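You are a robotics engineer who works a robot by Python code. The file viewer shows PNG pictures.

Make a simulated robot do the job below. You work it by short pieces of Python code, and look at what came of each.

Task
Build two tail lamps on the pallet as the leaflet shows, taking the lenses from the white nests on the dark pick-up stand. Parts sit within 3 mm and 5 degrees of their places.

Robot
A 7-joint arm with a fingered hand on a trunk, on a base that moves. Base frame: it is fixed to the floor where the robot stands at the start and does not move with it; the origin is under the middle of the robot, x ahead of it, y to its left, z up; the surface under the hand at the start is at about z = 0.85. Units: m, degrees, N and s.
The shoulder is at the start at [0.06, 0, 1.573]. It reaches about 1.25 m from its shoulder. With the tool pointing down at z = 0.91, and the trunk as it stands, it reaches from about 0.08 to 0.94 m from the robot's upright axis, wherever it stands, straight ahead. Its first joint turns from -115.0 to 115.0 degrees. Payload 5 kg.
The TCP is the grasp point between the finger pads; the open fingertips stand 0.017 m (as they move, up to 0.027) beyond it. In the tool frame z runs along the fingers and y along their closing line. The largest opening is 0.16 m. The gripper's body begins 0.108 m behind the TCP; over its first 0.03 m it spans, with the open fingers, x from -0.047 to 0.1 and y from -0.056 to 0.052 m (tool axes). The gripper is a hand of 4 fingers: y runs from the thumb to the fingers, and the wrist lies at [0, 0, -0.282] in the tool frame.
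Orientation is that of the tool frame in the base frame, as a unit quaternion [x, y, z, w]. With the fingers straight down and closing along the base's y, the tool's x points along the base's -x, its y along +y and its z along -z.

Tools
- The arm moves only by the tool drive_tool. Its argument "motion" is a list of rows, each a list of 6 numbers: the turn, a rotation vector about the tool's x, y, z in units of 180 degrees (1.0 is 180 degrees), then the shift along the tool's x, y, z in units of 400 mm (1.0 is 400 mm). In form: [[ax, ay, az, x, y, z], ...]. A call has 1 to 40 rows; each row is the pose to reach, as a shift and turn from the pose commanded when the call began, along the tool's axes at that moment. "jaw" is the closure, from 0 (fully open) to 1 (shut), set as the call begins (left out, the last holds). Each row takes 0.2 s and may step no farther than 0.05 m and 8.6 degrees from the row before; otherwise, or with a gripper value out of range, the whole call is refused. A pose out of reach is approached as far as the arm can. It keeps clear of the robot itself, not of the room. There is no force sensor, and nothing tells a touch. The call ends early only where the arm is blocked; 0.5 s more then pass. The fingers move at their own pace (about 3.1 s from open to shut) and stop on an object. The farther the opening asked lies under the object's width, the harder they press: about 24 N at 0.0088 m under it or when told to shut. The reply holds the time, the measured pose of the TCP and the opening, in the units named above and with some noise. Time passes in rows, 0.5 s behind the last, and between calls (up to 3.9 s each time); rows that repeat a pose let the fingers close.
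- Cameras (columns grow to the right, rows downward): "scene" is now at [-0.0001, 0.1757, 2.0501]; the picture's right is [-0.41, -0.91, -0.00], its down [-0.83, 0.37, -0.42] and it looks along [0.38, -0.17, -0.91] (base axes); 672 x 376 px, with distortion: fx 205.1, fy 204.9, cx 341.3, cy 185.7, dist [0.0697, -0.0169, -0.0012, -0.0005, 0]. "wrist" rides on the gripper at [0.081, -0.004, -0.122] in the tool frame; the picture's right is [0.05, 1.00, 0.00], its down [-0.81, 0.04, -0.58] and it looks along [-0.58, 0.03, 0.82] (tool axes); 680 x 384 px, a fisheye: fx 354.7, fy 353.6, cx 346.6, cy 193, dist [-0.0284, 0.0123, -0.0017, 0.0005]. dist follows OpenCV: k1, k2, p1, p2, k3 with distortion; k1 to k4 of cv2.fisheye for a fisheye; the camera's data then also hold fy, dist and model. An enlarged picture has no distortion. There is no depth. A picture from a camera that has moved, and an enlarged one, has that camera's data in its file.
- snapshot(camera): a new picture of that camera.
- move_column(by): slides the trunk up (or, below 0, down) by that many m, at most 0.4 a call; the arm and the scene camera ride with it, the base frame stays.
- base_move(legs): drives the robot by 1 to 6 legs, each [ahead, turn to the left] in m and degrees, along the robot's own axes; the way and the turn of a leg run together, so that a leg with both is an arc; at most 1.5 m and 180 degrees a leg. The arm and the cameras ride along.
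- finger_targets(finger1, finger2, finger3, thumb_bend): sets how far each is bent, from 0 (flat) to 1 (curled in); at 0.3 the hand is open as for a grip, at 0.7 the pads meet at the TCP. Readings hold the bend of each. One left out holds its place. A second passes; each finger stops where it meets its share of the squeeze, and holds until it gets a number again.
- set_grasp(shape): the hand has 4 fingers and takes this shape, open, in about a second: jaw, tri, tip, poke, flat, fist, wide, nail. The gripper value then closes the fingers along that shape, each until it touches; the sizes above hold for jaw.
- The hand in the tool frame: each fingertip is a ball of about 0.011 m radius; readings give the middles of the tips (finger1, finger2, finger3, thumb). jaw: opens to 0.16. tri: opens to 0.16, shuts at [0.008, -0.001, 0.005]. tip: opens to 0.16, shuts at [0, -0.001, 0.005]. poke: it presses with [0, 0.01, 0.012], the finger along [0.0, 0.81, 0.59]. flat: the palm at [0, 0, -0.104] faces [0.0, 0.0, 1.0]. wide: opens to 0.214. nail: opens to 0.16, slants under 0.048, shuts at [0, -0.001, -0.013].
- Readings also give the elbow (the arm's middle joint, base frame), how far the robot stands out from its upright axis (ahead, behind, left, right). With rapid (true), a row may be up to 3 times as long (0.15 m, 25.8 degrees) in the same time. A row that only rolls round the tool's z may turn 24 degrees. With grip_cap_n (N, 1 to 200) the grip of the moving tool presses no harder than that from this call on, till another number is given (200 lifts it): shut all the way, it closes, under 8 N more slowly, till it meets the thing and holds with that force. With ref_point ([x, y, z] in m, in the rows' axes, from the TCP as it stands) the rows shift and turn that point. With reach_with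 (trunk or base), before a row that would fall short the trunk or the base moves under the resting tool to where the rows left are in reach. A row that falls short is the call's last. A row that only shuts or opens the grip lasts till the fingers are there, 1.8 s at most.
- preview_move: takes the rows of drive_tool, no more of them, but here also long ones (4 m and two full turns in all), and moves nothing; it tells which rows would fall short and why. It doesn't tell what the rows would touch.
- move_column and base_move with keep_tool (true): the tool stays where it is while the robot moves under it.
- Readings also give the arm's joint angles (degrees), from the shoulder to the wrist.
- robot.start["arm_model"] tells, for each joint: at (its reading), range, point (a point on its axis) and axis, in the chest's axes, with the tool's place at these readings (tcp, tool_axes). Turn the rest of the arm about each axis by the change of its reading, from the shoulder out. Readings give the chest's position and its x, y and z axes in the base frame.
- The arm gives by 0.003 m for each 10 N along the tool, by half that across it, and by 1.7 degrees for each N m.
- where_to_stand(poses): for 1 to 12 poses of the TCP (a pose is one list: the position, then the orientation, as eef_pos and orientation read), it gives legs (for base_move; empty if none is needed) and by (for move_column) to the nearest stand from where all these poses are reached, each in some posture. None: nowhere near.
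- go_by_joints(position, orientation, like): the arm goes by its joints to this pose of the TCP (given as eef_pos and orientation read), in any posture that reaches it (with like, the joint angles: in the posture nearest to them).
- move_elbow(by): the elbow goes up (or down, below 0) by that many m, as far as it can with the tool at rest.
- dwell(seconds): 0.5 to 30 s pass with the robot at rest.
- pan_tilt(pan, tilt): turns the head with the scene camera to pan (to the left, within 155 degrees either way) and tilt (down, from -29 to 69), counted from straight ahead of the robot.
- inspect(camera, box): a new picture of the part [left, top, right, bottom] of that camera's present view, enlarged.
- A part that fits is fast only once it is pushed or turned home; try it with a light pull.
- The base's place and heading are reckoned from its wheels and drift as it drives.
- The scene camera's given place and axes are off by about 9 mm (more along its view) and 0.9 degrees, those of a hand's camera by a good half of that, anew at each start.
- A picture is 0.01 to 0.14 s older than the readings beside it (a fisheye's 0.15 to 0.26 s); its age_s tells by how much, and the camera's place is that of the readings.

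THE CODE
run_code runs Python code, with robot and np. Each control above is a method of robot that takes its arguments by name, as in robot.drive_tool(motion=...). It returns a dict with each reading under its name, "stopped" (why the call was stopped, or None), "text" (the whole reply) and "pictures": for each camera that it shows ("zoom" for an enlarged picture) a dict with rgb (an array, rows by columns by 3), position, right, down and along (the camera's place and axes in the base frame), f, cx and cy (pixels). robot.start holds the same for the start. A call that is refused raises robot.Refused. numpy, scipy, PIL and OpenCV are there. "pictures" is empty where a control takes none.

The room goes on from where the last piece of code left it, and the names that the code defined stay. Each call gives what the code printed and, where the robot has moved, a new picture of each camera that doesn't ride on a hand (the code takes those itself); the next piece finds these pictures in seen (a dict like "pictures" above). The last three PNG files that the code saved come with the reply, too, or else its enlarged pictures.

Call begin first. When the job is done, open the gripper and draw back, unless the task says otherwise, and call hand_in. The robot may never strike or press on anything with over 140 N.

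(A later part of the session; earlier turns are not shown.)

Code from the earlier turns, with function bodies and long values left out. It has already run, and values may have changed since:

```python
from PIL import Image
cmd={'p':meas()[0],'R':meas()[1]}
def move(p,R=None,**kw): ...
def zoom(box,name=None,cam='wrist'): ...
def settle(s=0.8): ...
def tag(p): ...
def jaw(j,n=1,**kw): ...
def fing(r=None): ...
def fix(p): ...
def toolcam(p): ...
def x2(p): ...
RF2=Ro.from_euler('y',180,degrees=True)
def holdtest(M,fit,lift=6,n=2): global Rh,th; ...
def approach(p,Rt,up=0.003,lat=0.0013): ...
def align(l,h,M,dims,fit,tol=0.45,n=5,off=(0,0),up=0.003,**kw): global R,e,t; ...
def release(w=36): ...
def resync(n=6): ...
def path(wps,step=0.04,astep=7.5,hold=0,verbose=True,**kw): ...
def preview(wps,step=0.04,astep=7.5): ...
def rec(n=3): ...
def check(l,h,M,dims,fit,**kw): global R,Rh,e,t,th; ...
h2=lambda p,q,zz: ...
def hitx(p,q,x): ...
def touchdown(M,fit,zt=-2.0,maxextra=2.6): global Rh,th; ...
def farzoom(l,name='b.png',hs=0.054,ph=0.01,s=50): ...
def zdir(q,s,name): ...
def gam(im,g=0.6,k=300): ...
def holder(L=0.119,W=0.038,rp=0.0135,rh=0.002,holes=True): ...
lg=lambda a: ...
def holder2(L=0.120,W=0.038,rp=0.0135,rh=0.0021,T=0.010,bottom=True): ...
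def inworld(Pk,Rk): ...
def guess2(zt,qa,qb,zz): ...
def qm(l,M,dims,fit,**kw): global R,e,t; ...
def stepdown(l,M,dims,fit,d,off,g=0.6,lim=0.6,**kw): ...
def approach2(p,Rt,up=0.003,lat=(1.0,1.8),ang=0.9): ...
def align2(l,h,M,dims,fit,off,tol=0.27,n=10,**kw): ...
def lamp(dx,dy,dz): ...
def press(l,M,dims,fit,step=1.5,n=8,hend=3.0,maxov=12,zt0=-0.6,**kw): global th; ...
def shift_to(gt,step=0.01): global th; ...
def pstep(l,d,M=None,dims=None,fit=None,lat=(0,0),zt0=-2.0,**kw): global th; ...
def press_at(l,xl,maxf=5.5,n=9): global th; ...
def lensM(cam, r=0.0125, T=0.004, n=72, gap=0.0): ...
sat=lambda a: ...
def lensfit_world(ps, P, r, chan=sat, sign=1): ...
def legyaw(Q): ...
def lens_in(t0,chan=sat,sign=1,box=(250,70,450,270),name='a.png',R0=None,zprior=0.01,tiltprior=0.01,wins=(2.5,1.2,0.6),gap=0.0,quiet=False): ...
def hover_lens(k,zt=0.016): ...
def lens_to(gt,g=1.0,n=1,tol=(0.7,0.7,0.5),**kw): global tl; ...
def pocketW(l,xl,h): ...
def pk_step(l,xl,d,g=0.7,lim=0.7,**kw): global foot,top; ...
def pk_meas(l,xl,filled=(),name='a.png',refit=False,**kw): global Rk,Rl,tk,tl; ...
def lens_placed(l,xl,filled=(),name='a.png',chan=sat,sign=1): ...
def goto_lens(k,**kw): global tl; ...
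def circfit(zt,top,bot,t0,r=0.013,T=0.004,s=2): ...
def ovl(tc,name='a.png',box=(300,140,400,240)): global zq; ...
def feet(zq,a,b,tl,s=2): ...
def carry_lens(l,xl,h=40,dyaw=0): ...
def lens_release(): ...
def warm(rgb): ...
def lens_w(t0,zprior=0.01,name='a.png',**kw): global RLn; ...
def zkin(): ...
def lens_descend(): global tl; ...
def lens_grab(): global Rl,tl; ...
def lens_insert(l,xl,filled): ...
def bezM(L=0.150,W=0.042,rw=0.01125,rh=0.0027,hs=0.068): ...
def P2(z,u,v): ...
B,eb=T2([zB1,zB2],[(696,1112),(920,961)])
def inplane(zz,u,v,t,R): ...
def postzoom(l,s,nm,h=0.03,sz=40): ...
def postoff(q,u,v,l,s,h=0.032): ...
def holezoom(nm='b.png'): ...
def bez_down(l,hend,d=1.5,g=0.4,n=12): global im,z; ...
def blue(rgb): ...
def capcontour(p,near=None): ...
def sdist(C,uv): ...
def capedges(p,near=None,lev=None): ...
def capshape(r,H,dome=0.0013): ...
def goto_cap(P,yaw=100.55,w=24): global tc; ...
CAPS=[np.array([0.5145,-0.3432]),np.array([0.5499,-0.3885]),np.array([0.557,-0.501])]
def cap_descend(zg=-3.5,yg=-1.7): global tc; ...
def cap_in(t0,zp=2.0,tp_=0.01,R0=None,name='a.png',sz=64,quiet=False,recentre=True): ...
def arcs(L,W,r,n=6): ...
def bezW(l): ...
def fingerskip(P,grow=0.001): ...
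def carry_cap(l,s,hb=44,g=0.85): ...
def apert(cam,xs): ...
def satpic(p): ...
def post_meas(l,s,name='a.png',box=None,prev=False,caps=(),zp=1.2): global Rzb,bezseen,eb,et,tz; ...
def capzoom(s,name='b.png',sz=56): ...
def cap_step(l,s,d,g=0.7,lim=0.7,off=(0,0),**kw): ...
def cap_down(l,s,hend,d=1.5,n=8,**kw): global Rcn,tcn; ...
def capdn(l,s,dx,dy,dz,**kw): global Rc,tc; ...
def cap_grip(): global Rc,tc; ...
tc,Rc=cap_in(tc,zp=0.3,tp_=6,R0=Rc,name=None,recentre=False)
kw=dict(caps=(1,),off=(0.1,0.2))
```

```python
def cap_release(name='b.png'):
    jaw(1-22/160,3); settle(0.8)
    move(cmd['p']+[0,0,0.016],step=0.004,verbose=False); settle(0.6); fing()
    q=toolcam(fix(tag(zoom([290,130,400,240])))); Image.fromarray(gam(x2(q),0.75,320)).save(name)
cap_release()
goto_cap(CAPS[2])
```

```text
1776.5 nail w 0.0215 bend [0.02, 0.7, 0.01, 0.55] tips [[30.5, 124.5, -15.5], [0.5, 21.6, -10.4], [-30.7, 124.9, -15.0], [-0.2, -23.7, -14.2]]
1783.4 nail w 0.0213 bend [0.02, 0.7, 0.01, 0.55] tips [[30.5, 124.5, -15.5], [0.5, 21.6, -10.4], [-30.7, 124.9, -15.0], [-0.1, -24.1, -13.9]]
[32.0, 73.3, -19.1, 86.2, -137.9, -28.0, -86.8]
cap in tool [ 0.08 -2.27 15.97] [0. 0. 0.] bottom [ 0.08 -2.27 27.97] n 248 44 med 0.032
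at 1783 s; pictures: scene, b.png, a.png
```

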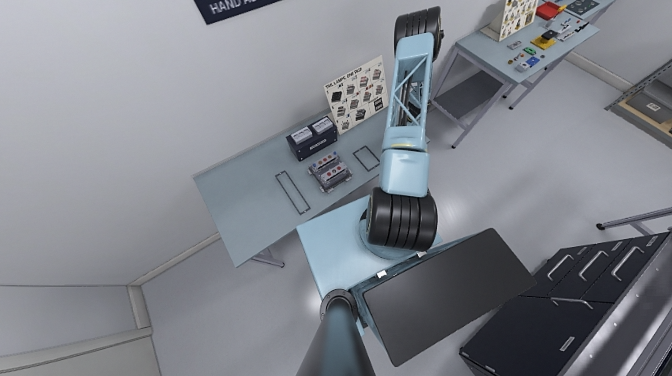

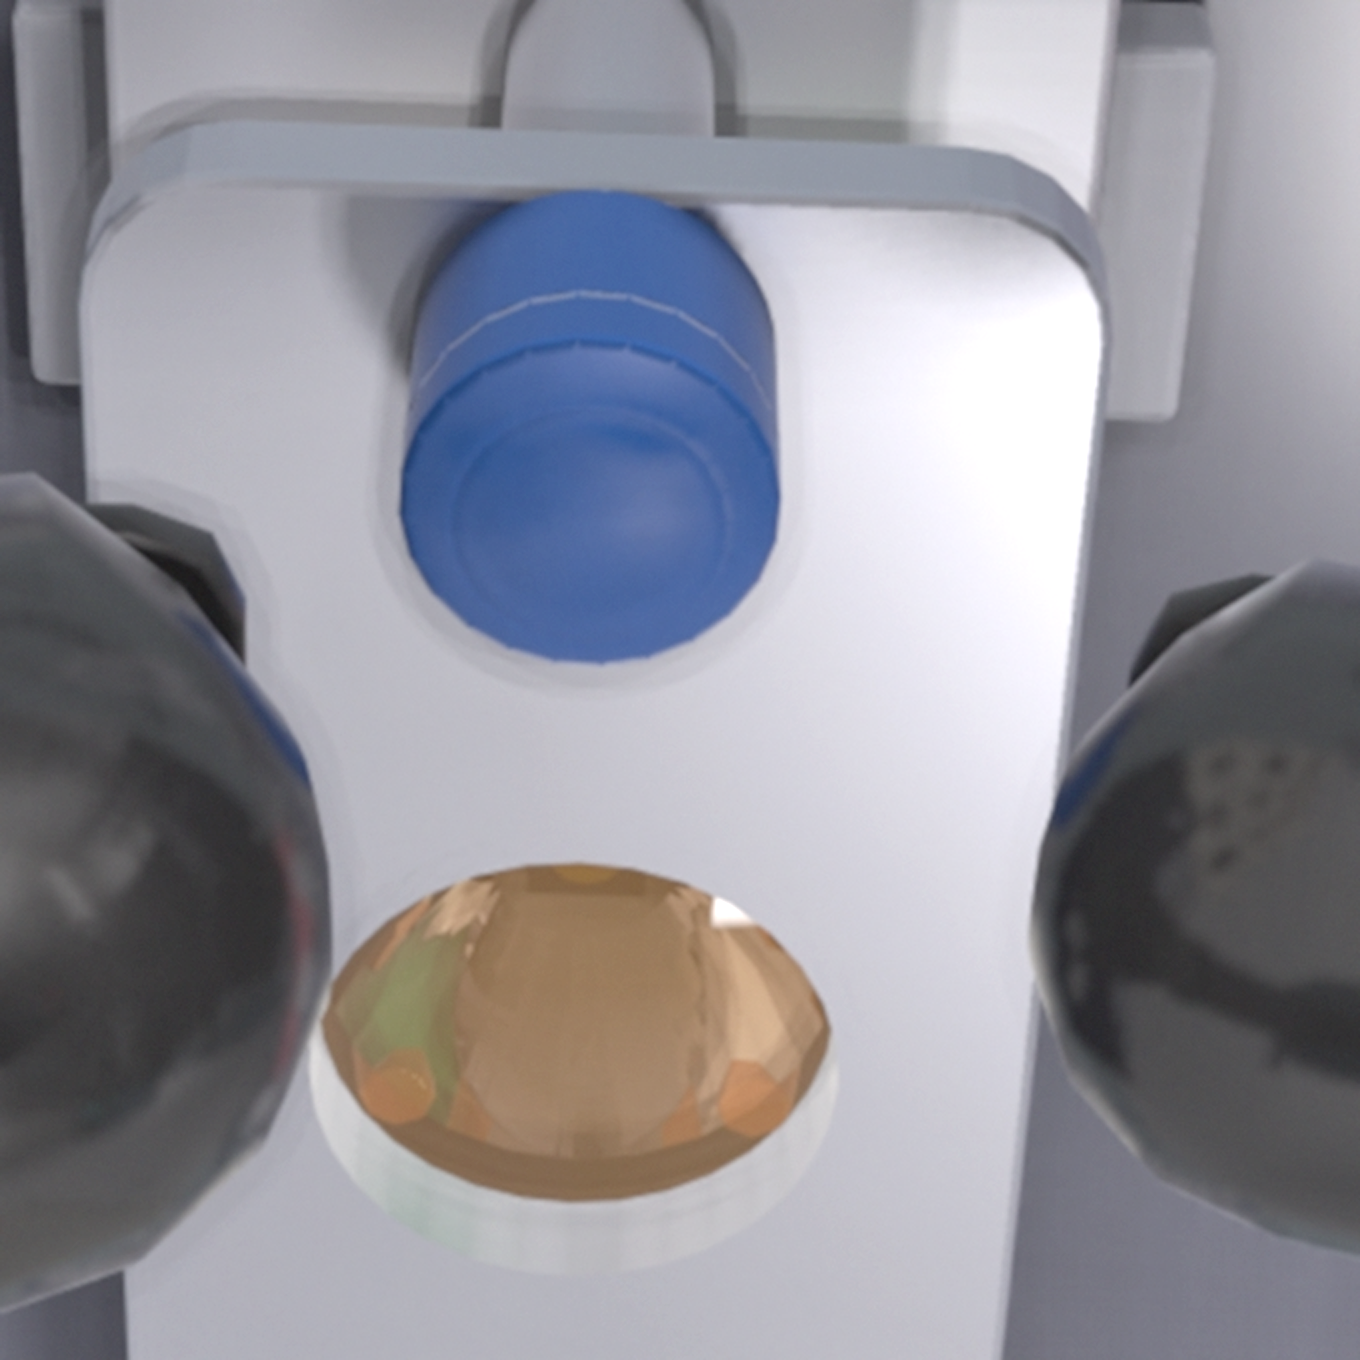

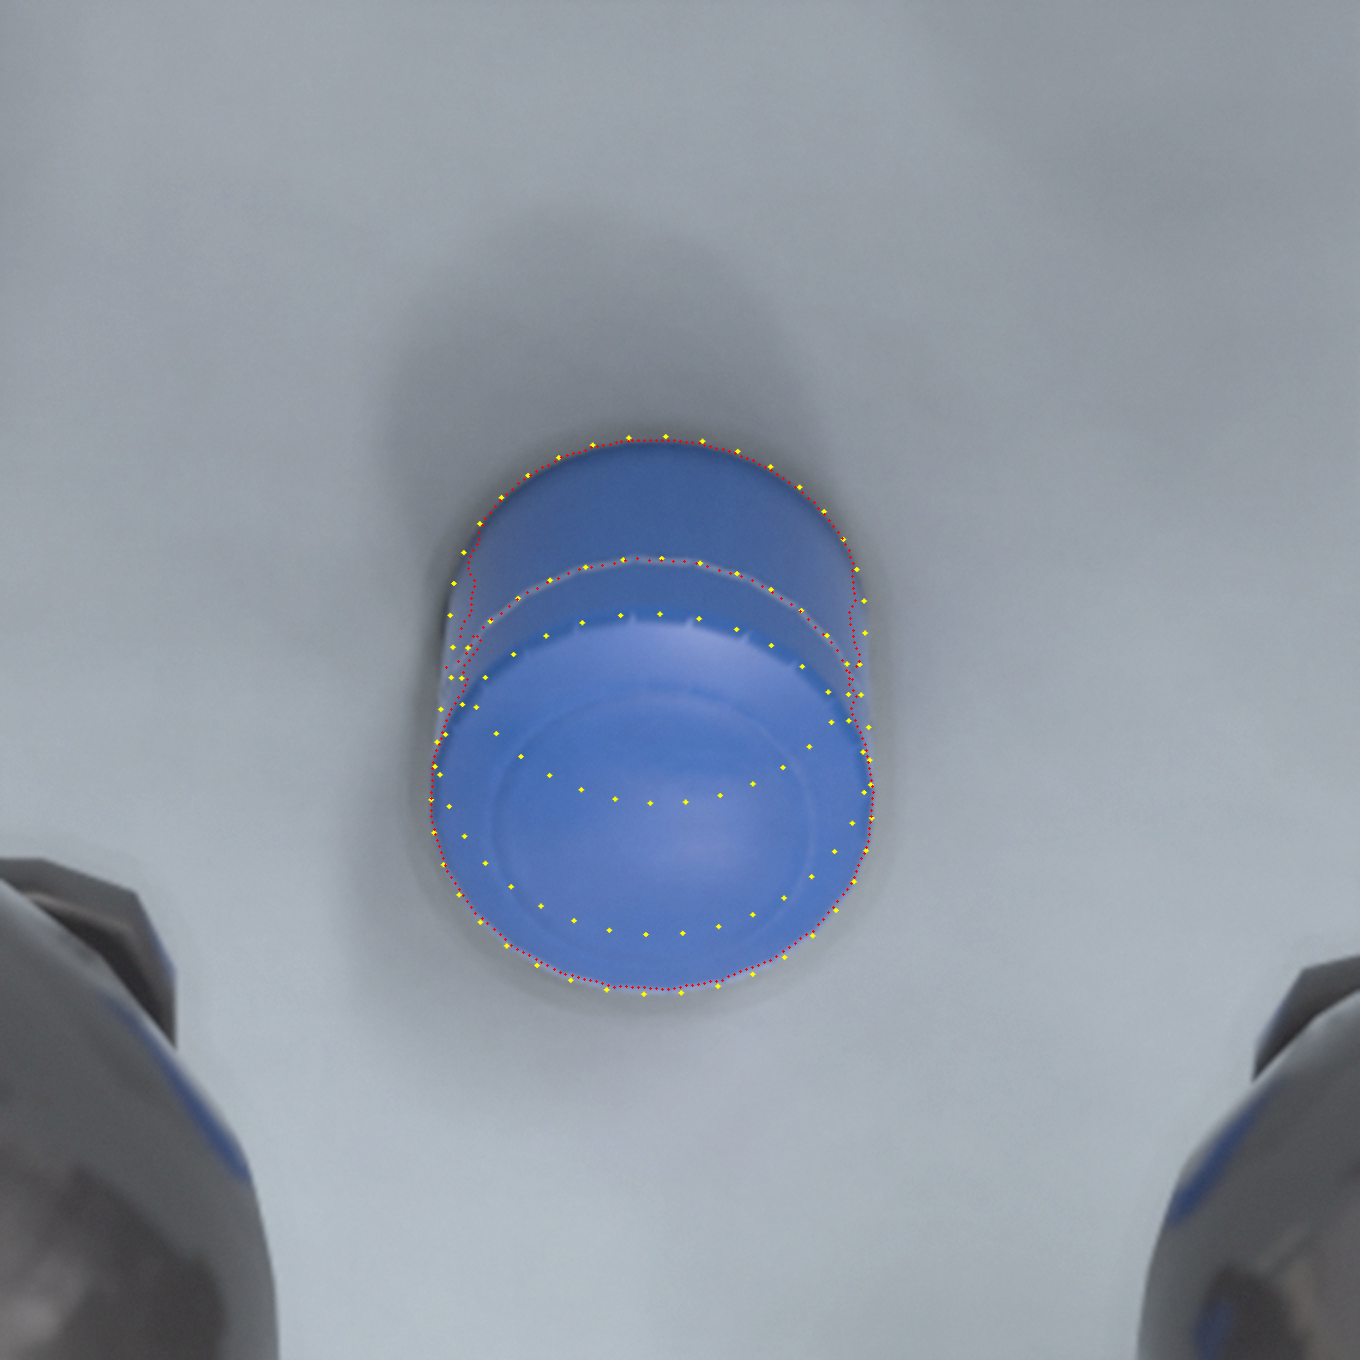

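```python
cap_descend(); cap_grip()
print(bezW('far')-bezW('near'))
assert np.degrees((Rc*RF2.inv()).magnitude())<6
carry_cap('near',1)
tc,Rc=cap_in(tc,zp=0.3,tp_=6,R0=Rc,name=None,recentre=False)
post_meas('near',1); capzoom(1)
```

```text
cap in tool [-0.17 -2.21  4.34] [-0.  0.  0.] bottom [-0.17 -2.21 16.34] n 265 45 med 0.031
cap in tool [ 0.31 -1.44 -3.83] [0. 0. 0.] bottom [ 0.31 -1.44  8.17] n 280 45 med 0.034
[ 0.5565 -0.501   0.8607] [ 0.5543 -0.4994  0.8576]
1789.4 nail w 0.005 bend [0.07, 0.74, 0.08, 0.58] tips [[29.3, 117.6, -7.7], [-0.9, 11.1, -11.4], [-30.5, 117.1, -8.1], [-0.1, -18.3, -14.1]]
1790.9 nail w 0.005 bend [0.07, 0.74, 0.08, 0.58] tips [[29.3, 117.6, -7.7], [-0.9, 11.1, -11.4], [-30.5, 117.1, -8.1], [-0.1, -18.3, -14.1]]
cap in tool [ 0.1  -2.96 -3.85] [-1.4  0.1  0. ] bottom [ 0.13 -2.67  8.15] n 158 43 med 0.025
[0.0873 0.0162 0.    ]
1801.6 nail w 0.005 bend [0.07, 0.74, 0.08, 0.58] tips [[29.3, 117.6, -7.7], [-0.9, 11.1, -11.4], [-30.5, 117.1, -8.1], [-0.1, -18.3, -14.1]]
1803.6 nail w 0.005 bend [0.07, 0.74, 0.08, 0.58] tips [[29.3, 117.6, -7.7], [-0.9, 11.1, -11.4], [-30.5, 117.1, -8.1], [-0.1, -18.3, -14.1]]
cap in tool [ 0.18 -2.97 -3.93] [-1.3  0.1 -0. ] bottom [ 0.2  -2.69  8.07] n 160 43 med 0.027
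bottom [-1.28 -0.17 44.03] top [-1.29 -0.24 56.03] 89 69 0.073 cmd h 53.1 [[11.1, -11.4], [-18.3, -14.1]]
at 1804 s; pictures: scene, a.png, b.png
```

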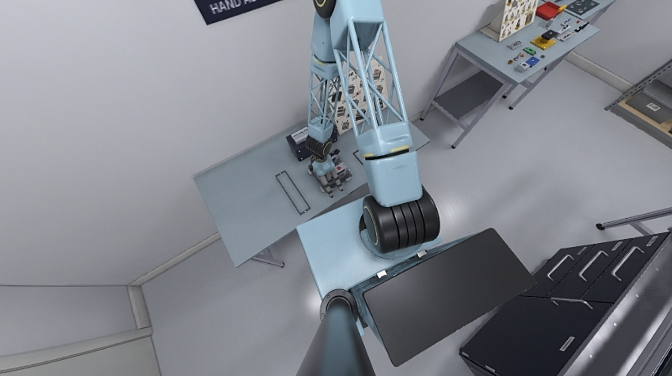

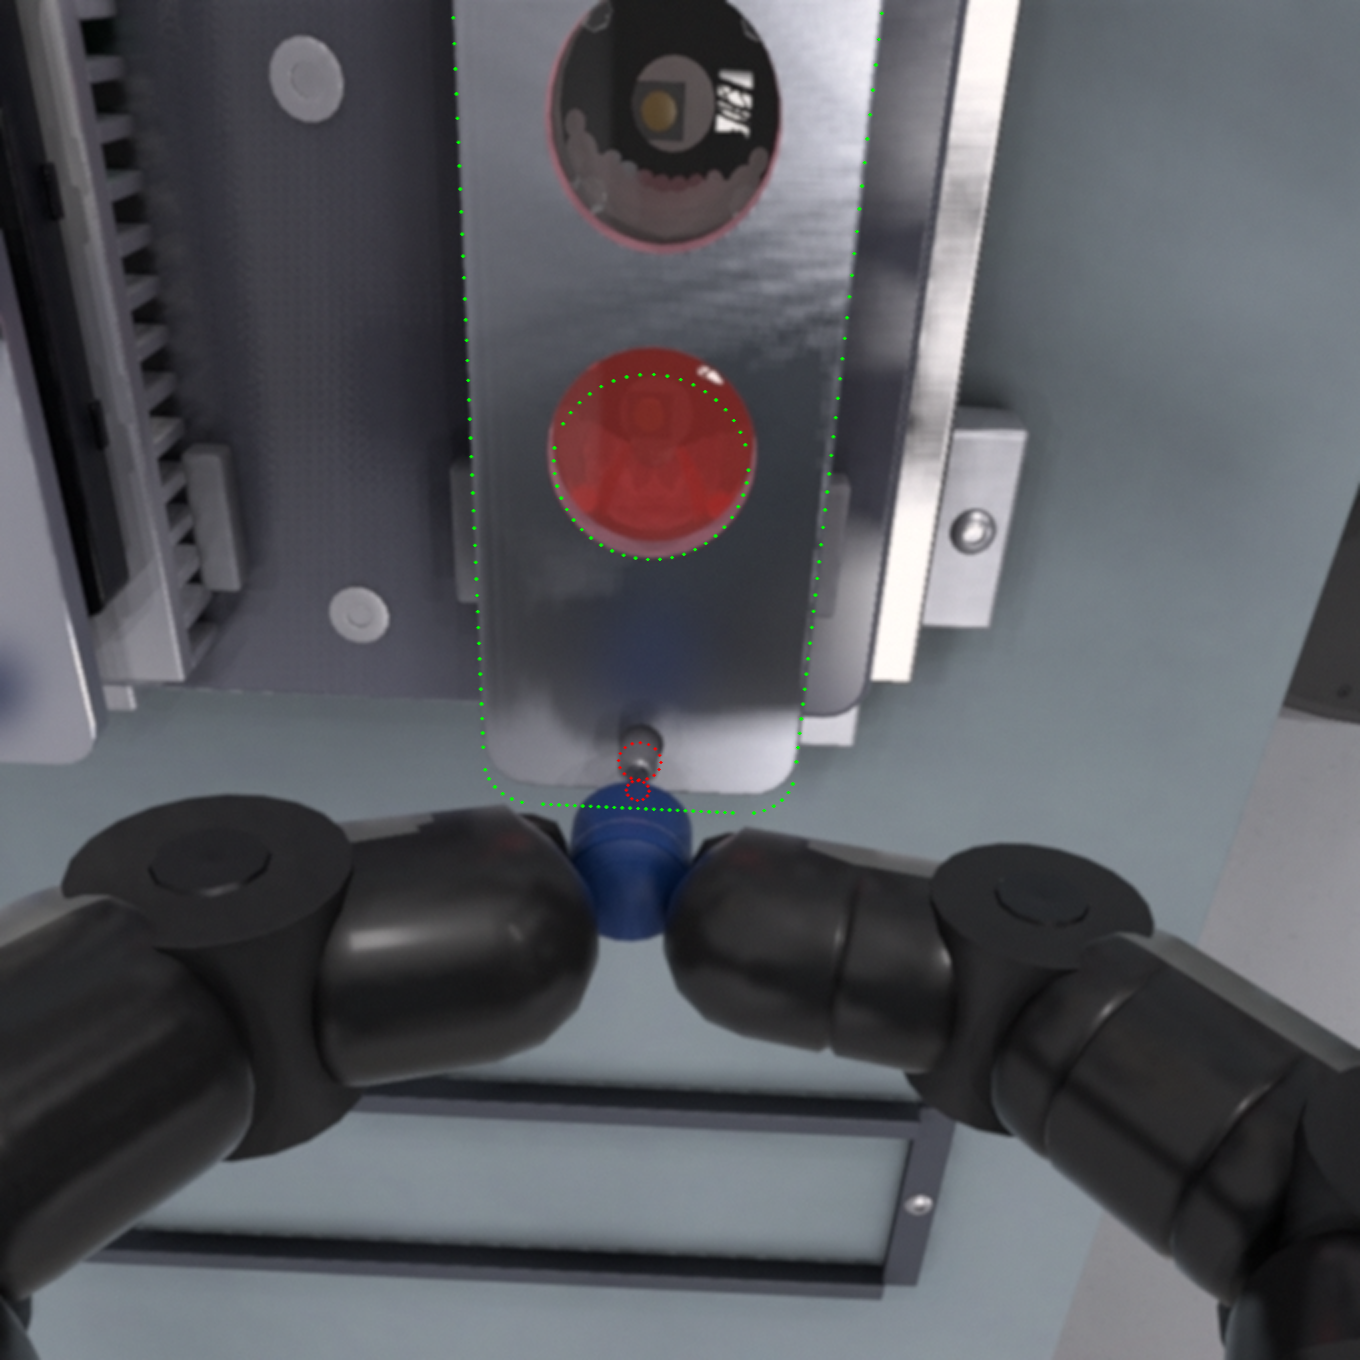

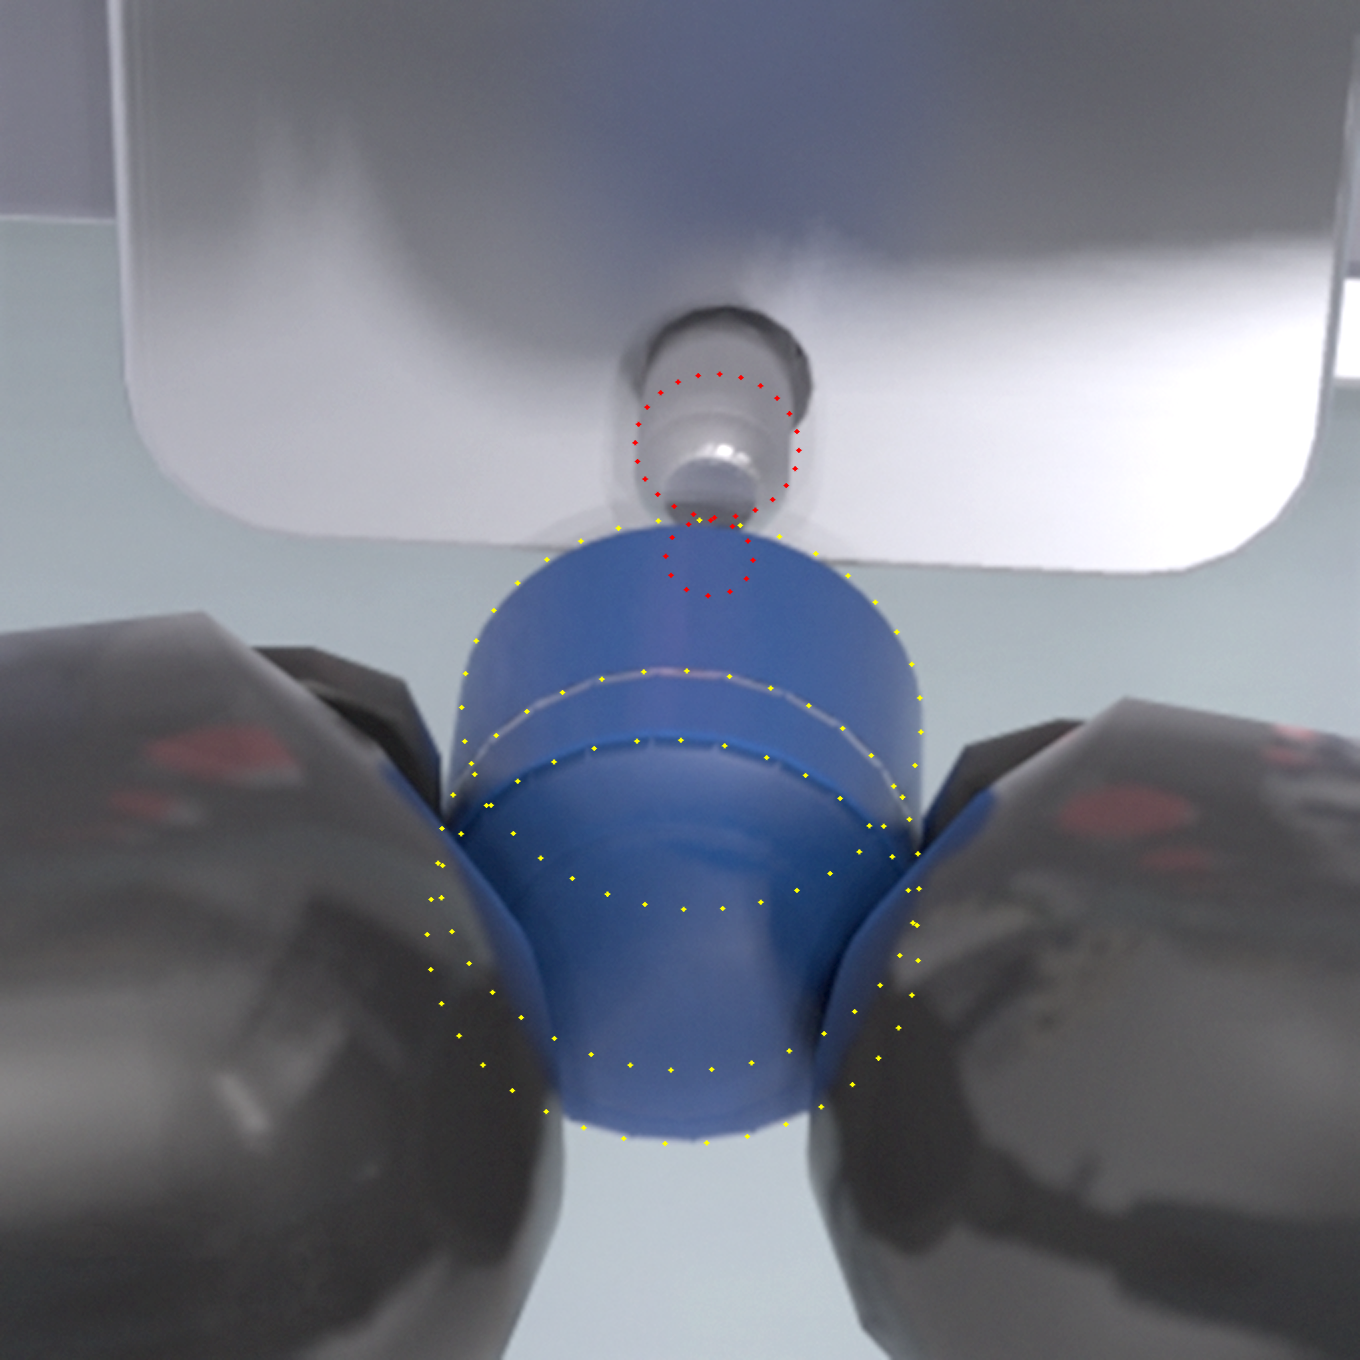

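```python
bezseen=bezseen+lamp(-2.8,0,0)
post_meas('near',1,prev=True); capzoom(1)
```

```text
bottom [ 1.48 -0.08 44.43] top [ 1.44 -0.13 56.43] 109 77 0.065 cmd h 53.1 [[11.1, -11.4], [-18.3, -14.1]]
at 1804 s; pictures: a.png, b.png
```

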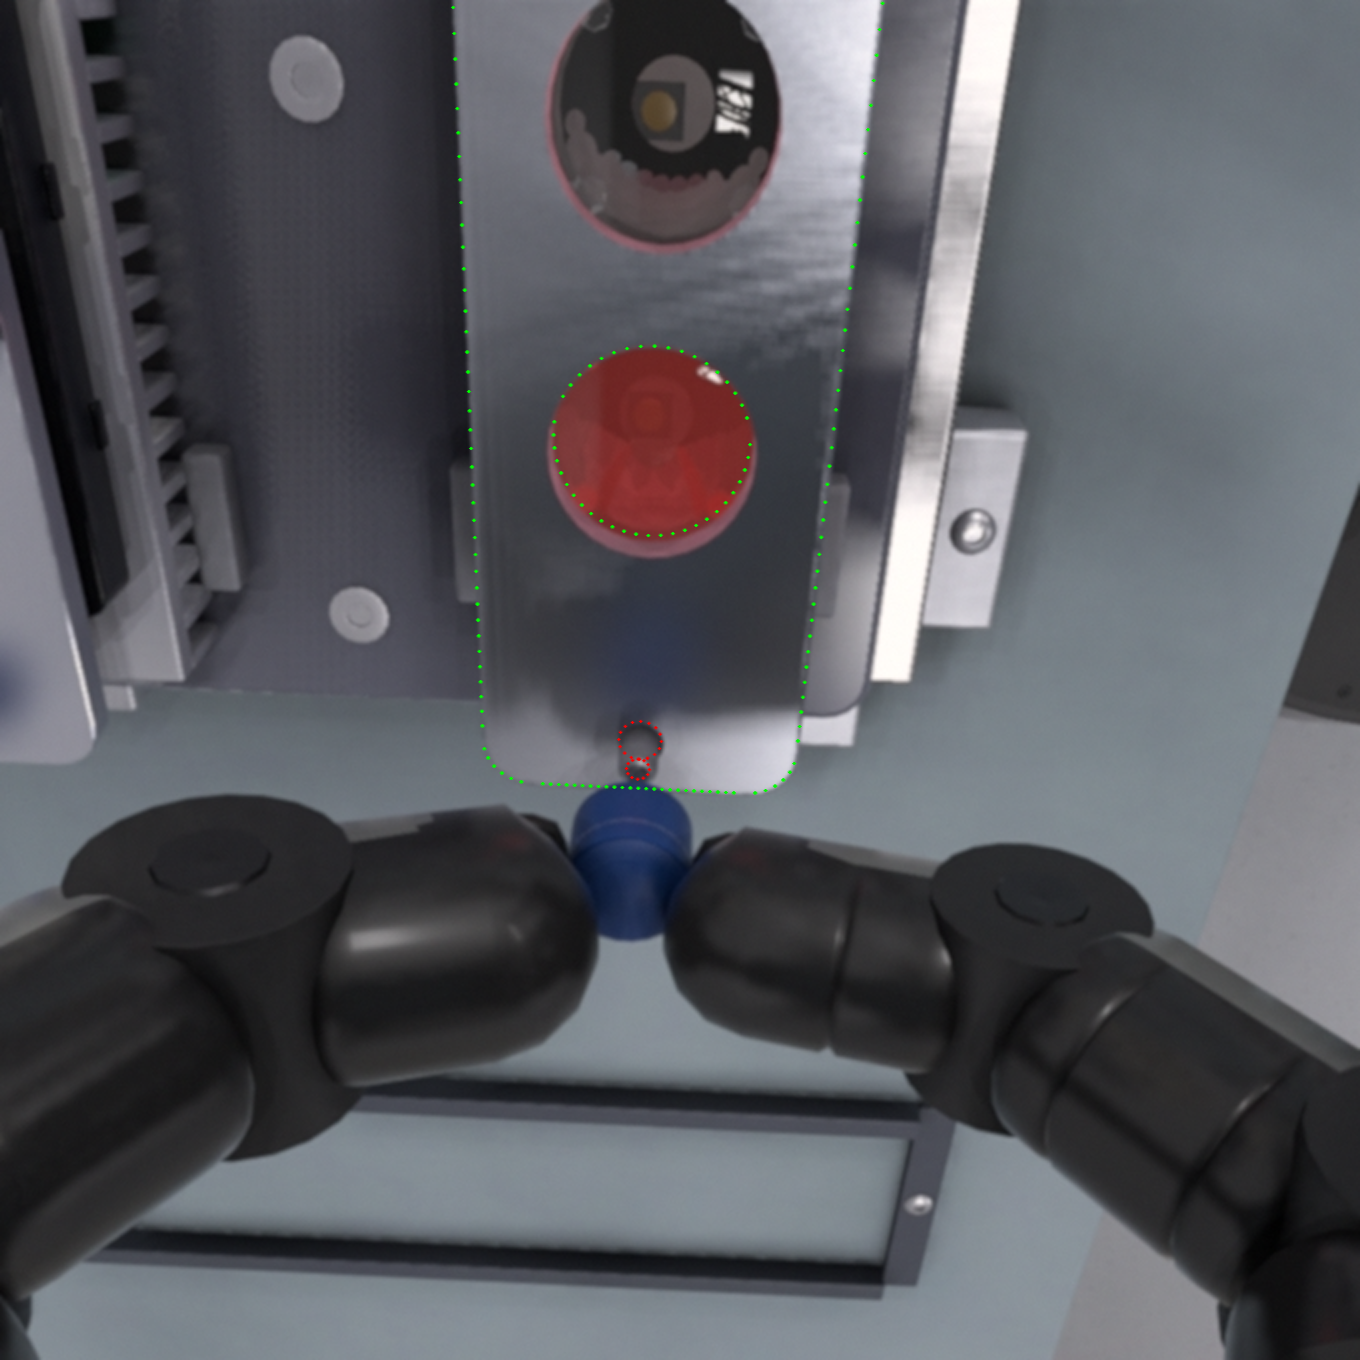

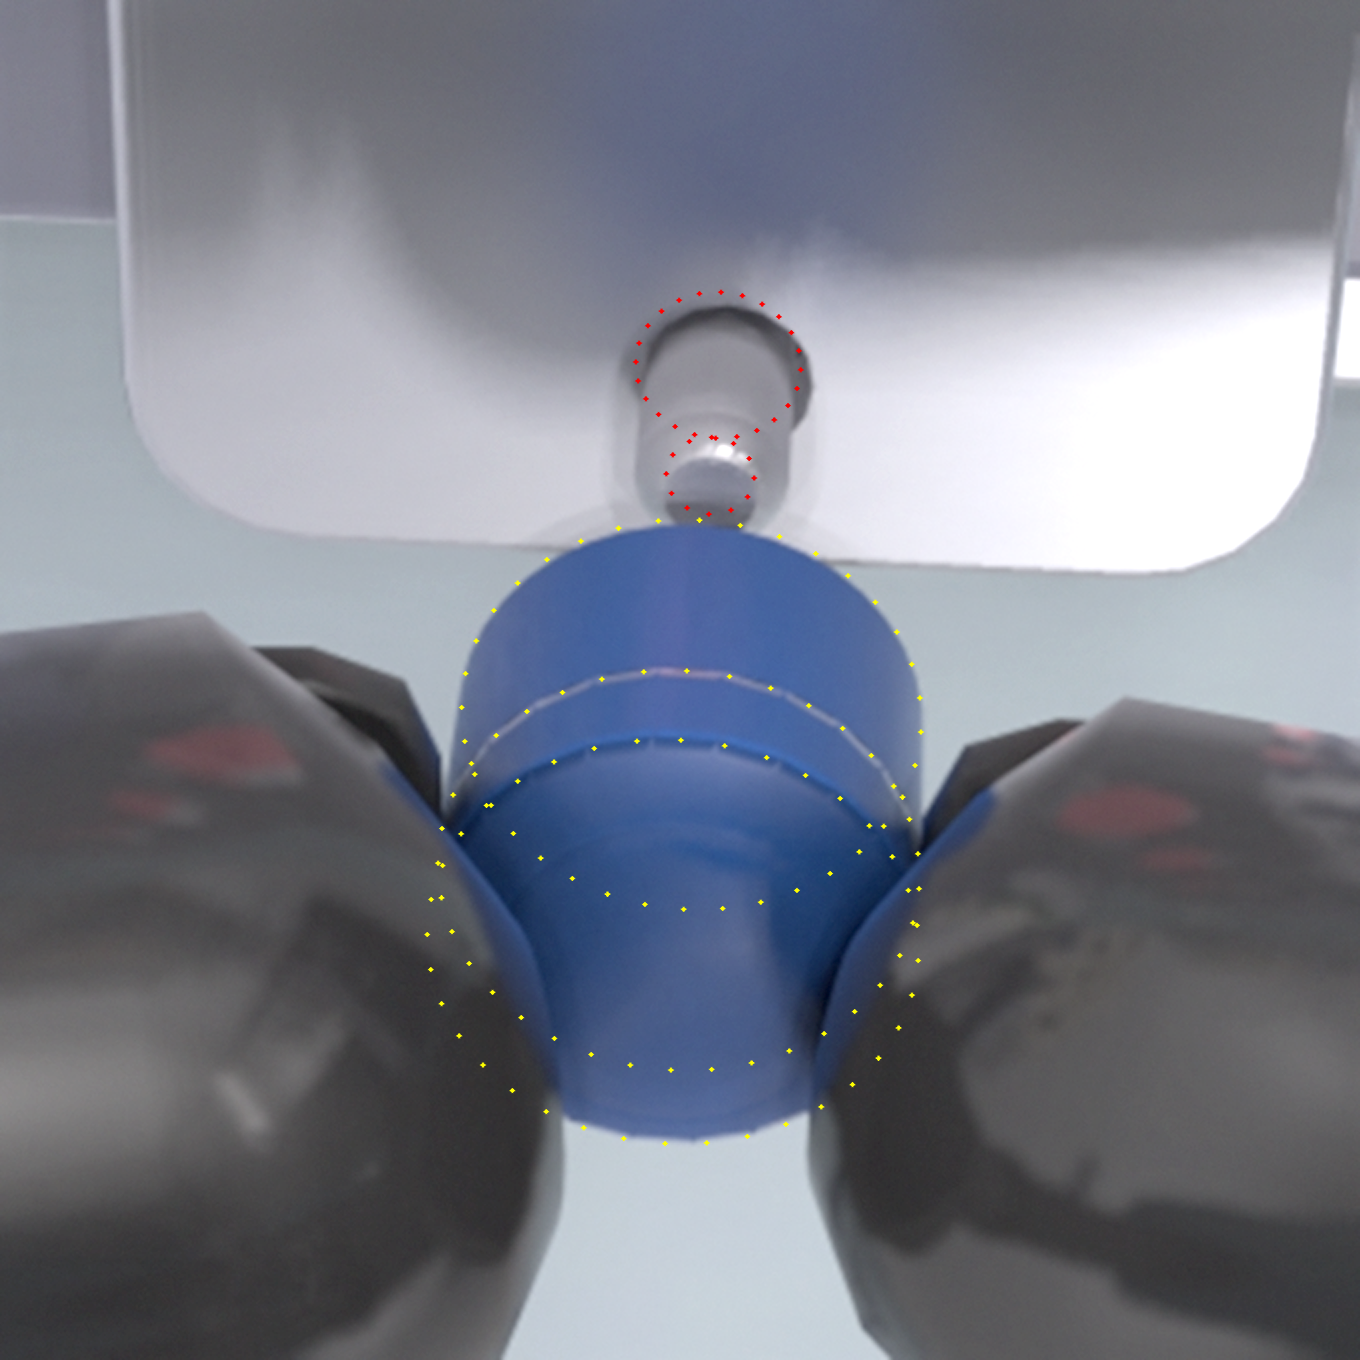

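```python
kw=dict(off=(0.5,0.05))
cap_step('near',1,4,name=None,**kw); cap_step('near',1,4,name=None,**kw); cap_step('near',1,2.5,g=0.5,**kw)
capzoom(1)
```

```text
bottom [-0.03 -0.41 39.47] top [-0.07 -0.48 51.47] 94 74 0.069 cmd h 49.1 [[11.1, -11.4], [-18.3, -14.1]]
bottom [ 0.41 -1.03 35.63] top [ 0.39 -1.09 47.63] 91 72 0.078 cmd h 45.1 [[11.1, -11.4], [-18.3, -14.1]]
bottom [ 1.   -0.34 33.58] top [ 1.   -0.4  45.58] 88 69 0.075 cmd h 42.6 [[11.1, -11.4], [-18.3, -14.1]]
at 1807 s; pictures: scene, a.png, b.png
```

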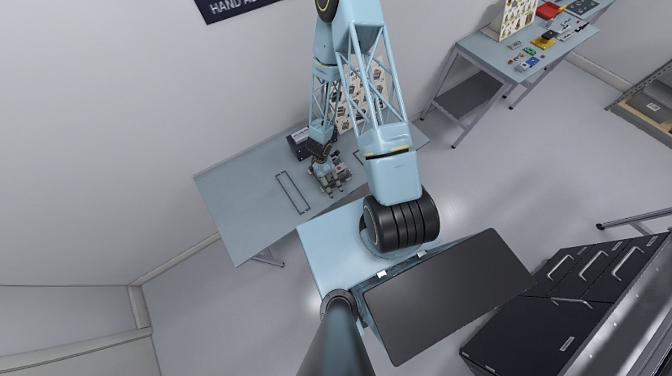

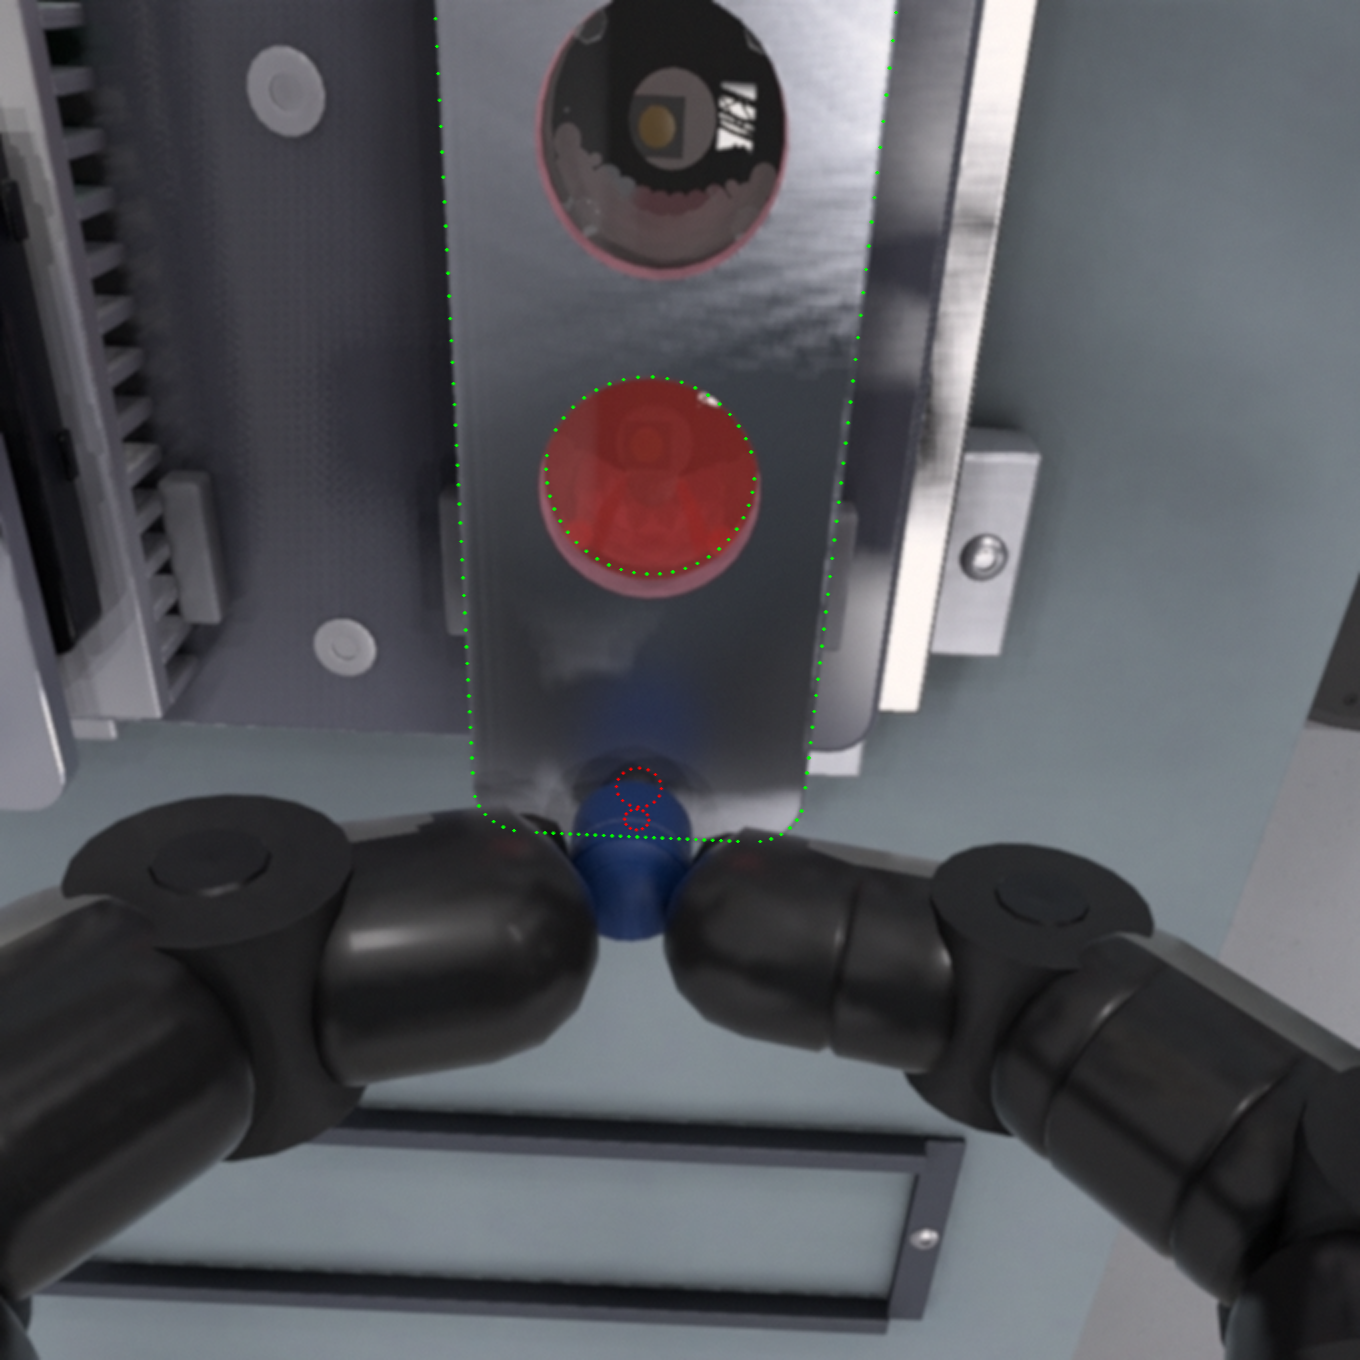

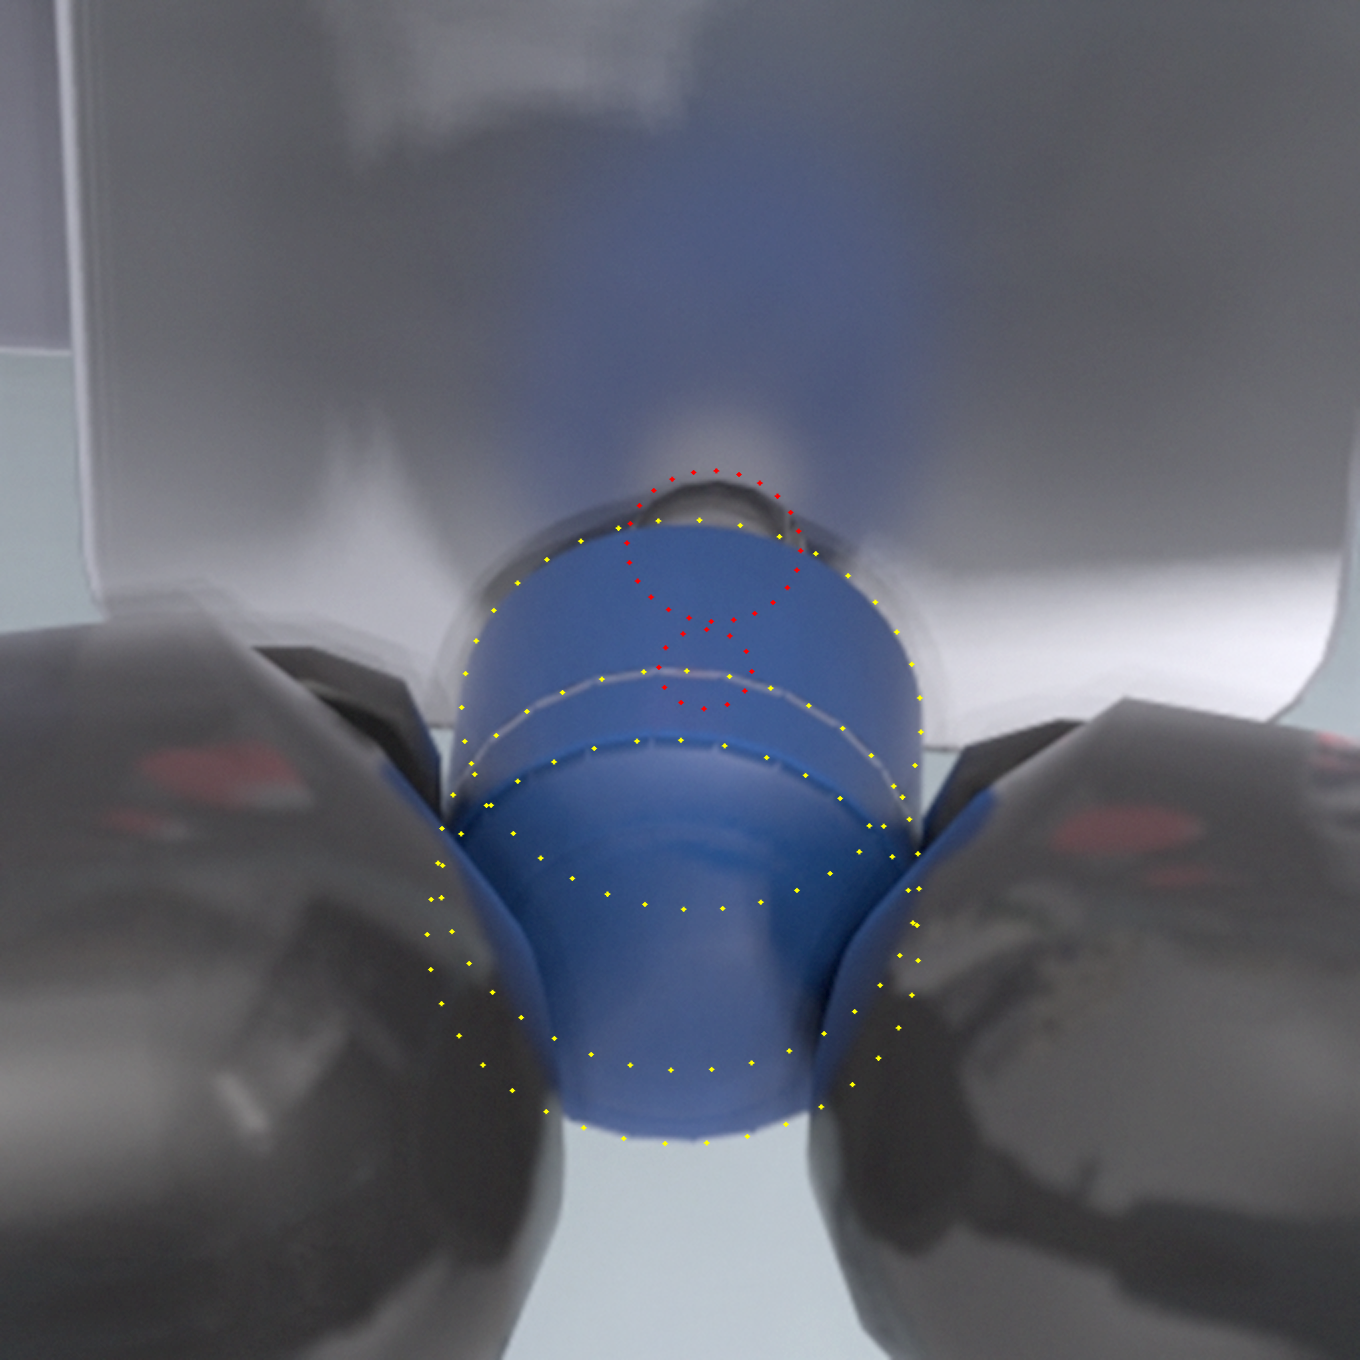

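```python
cap_down('near',1,28,**kw); capzoom(1)
```

```text
bottom [ 0.72 -0.23 32.15] top [ 0.7  -0.28 44.15] 84 67 0.058 cmd h 41.1 [[11.1, -11.4], [-18.3, -14.1]]
cap in tool [ 0.21 -2.97 -3.98] [-1.4 -0.  -0. ] bottom [ 0.2  -2.69  8.01] n 158 42 med 0.034
bottom [ 1.05 -0.13 30.59] top [ 1.03 -0.2  42.59] 83 67 0.064 cmd h 39.6 [[11.1, -11.4], [-18.3, -14.1]]
cap in tool [ 0.24 -2.97 -4.03] [-1.3  0.2  0. ] bottom [ 0.29 -2.69  7.96] n 374 43 med 1.401
bottom [ 0.69  0.45 28.93] top [ 0.66  0.39 40.93] 86 70 0.071 cmd h 38.1 [[11.1, -11.4], [-18.3, -14.1]]
cap in tool [ 0.22 -2.85 -4.04] [1.1 3.2 0. ] bottom [ 0.89 -3.07  7.94] n 263 44 med 1.089
moved in pinch
at 1810 s; pictures: scene, b.png
```

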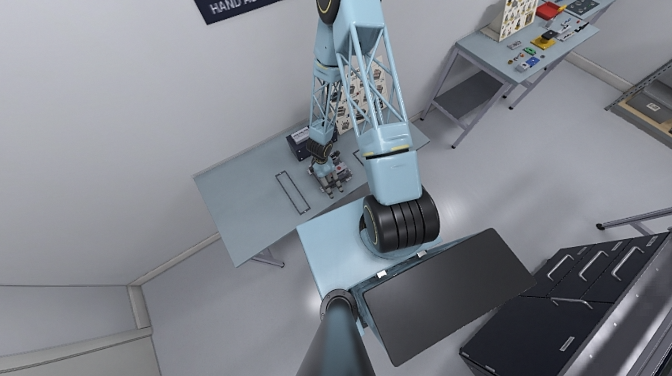

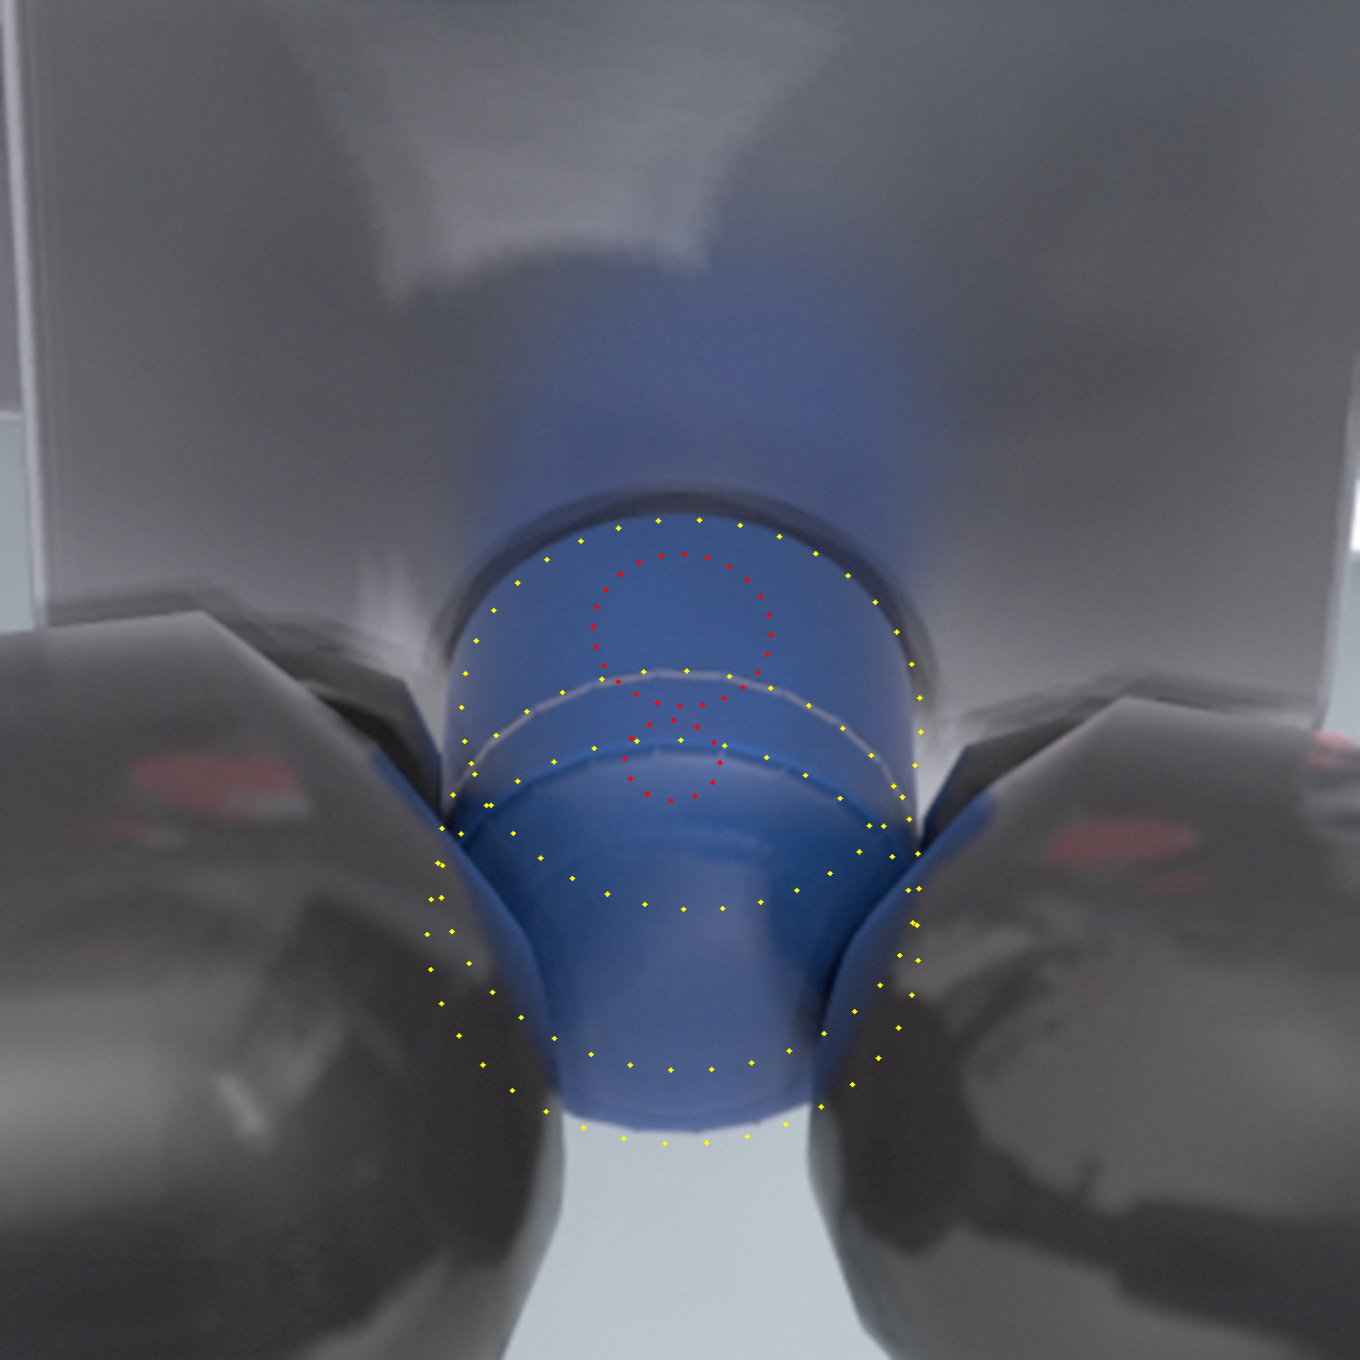

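```python
for d in((-0.5,-0.3,-1.4),(0,0,-1.3),(0,0,-1.25)):
    move(cmd['p']+lamp(*d),step=0.003,verbose=False); settle(0.6); post_meas('near',1,prev=True,name=None)
    if eb[2]<25.6: break
capzoom(1)
```

```text
bottom [ 0.56  0.18 27.91] top [ 0.52  0.12 39.91] 84 64 0.069 cmd h 36.7 [[11.1, -11.4], [-18.3, -14.1]]
bottom [-0.2  -0.01 26.39] top [-0.23 -0.1  38.39] 85 70 0.069 cmd h 35.4 [[11.1, -11.4], [-18.3, -14.1]]
bottom [-0.1  -0.08 25.17] top [-0.11 -0.15 37.17] 87 70 0.065 cmd h 34.1 [[11.1, -11.4], [-18.3, -14.1]]
at 1814 s; pictures: scene, b.png
```

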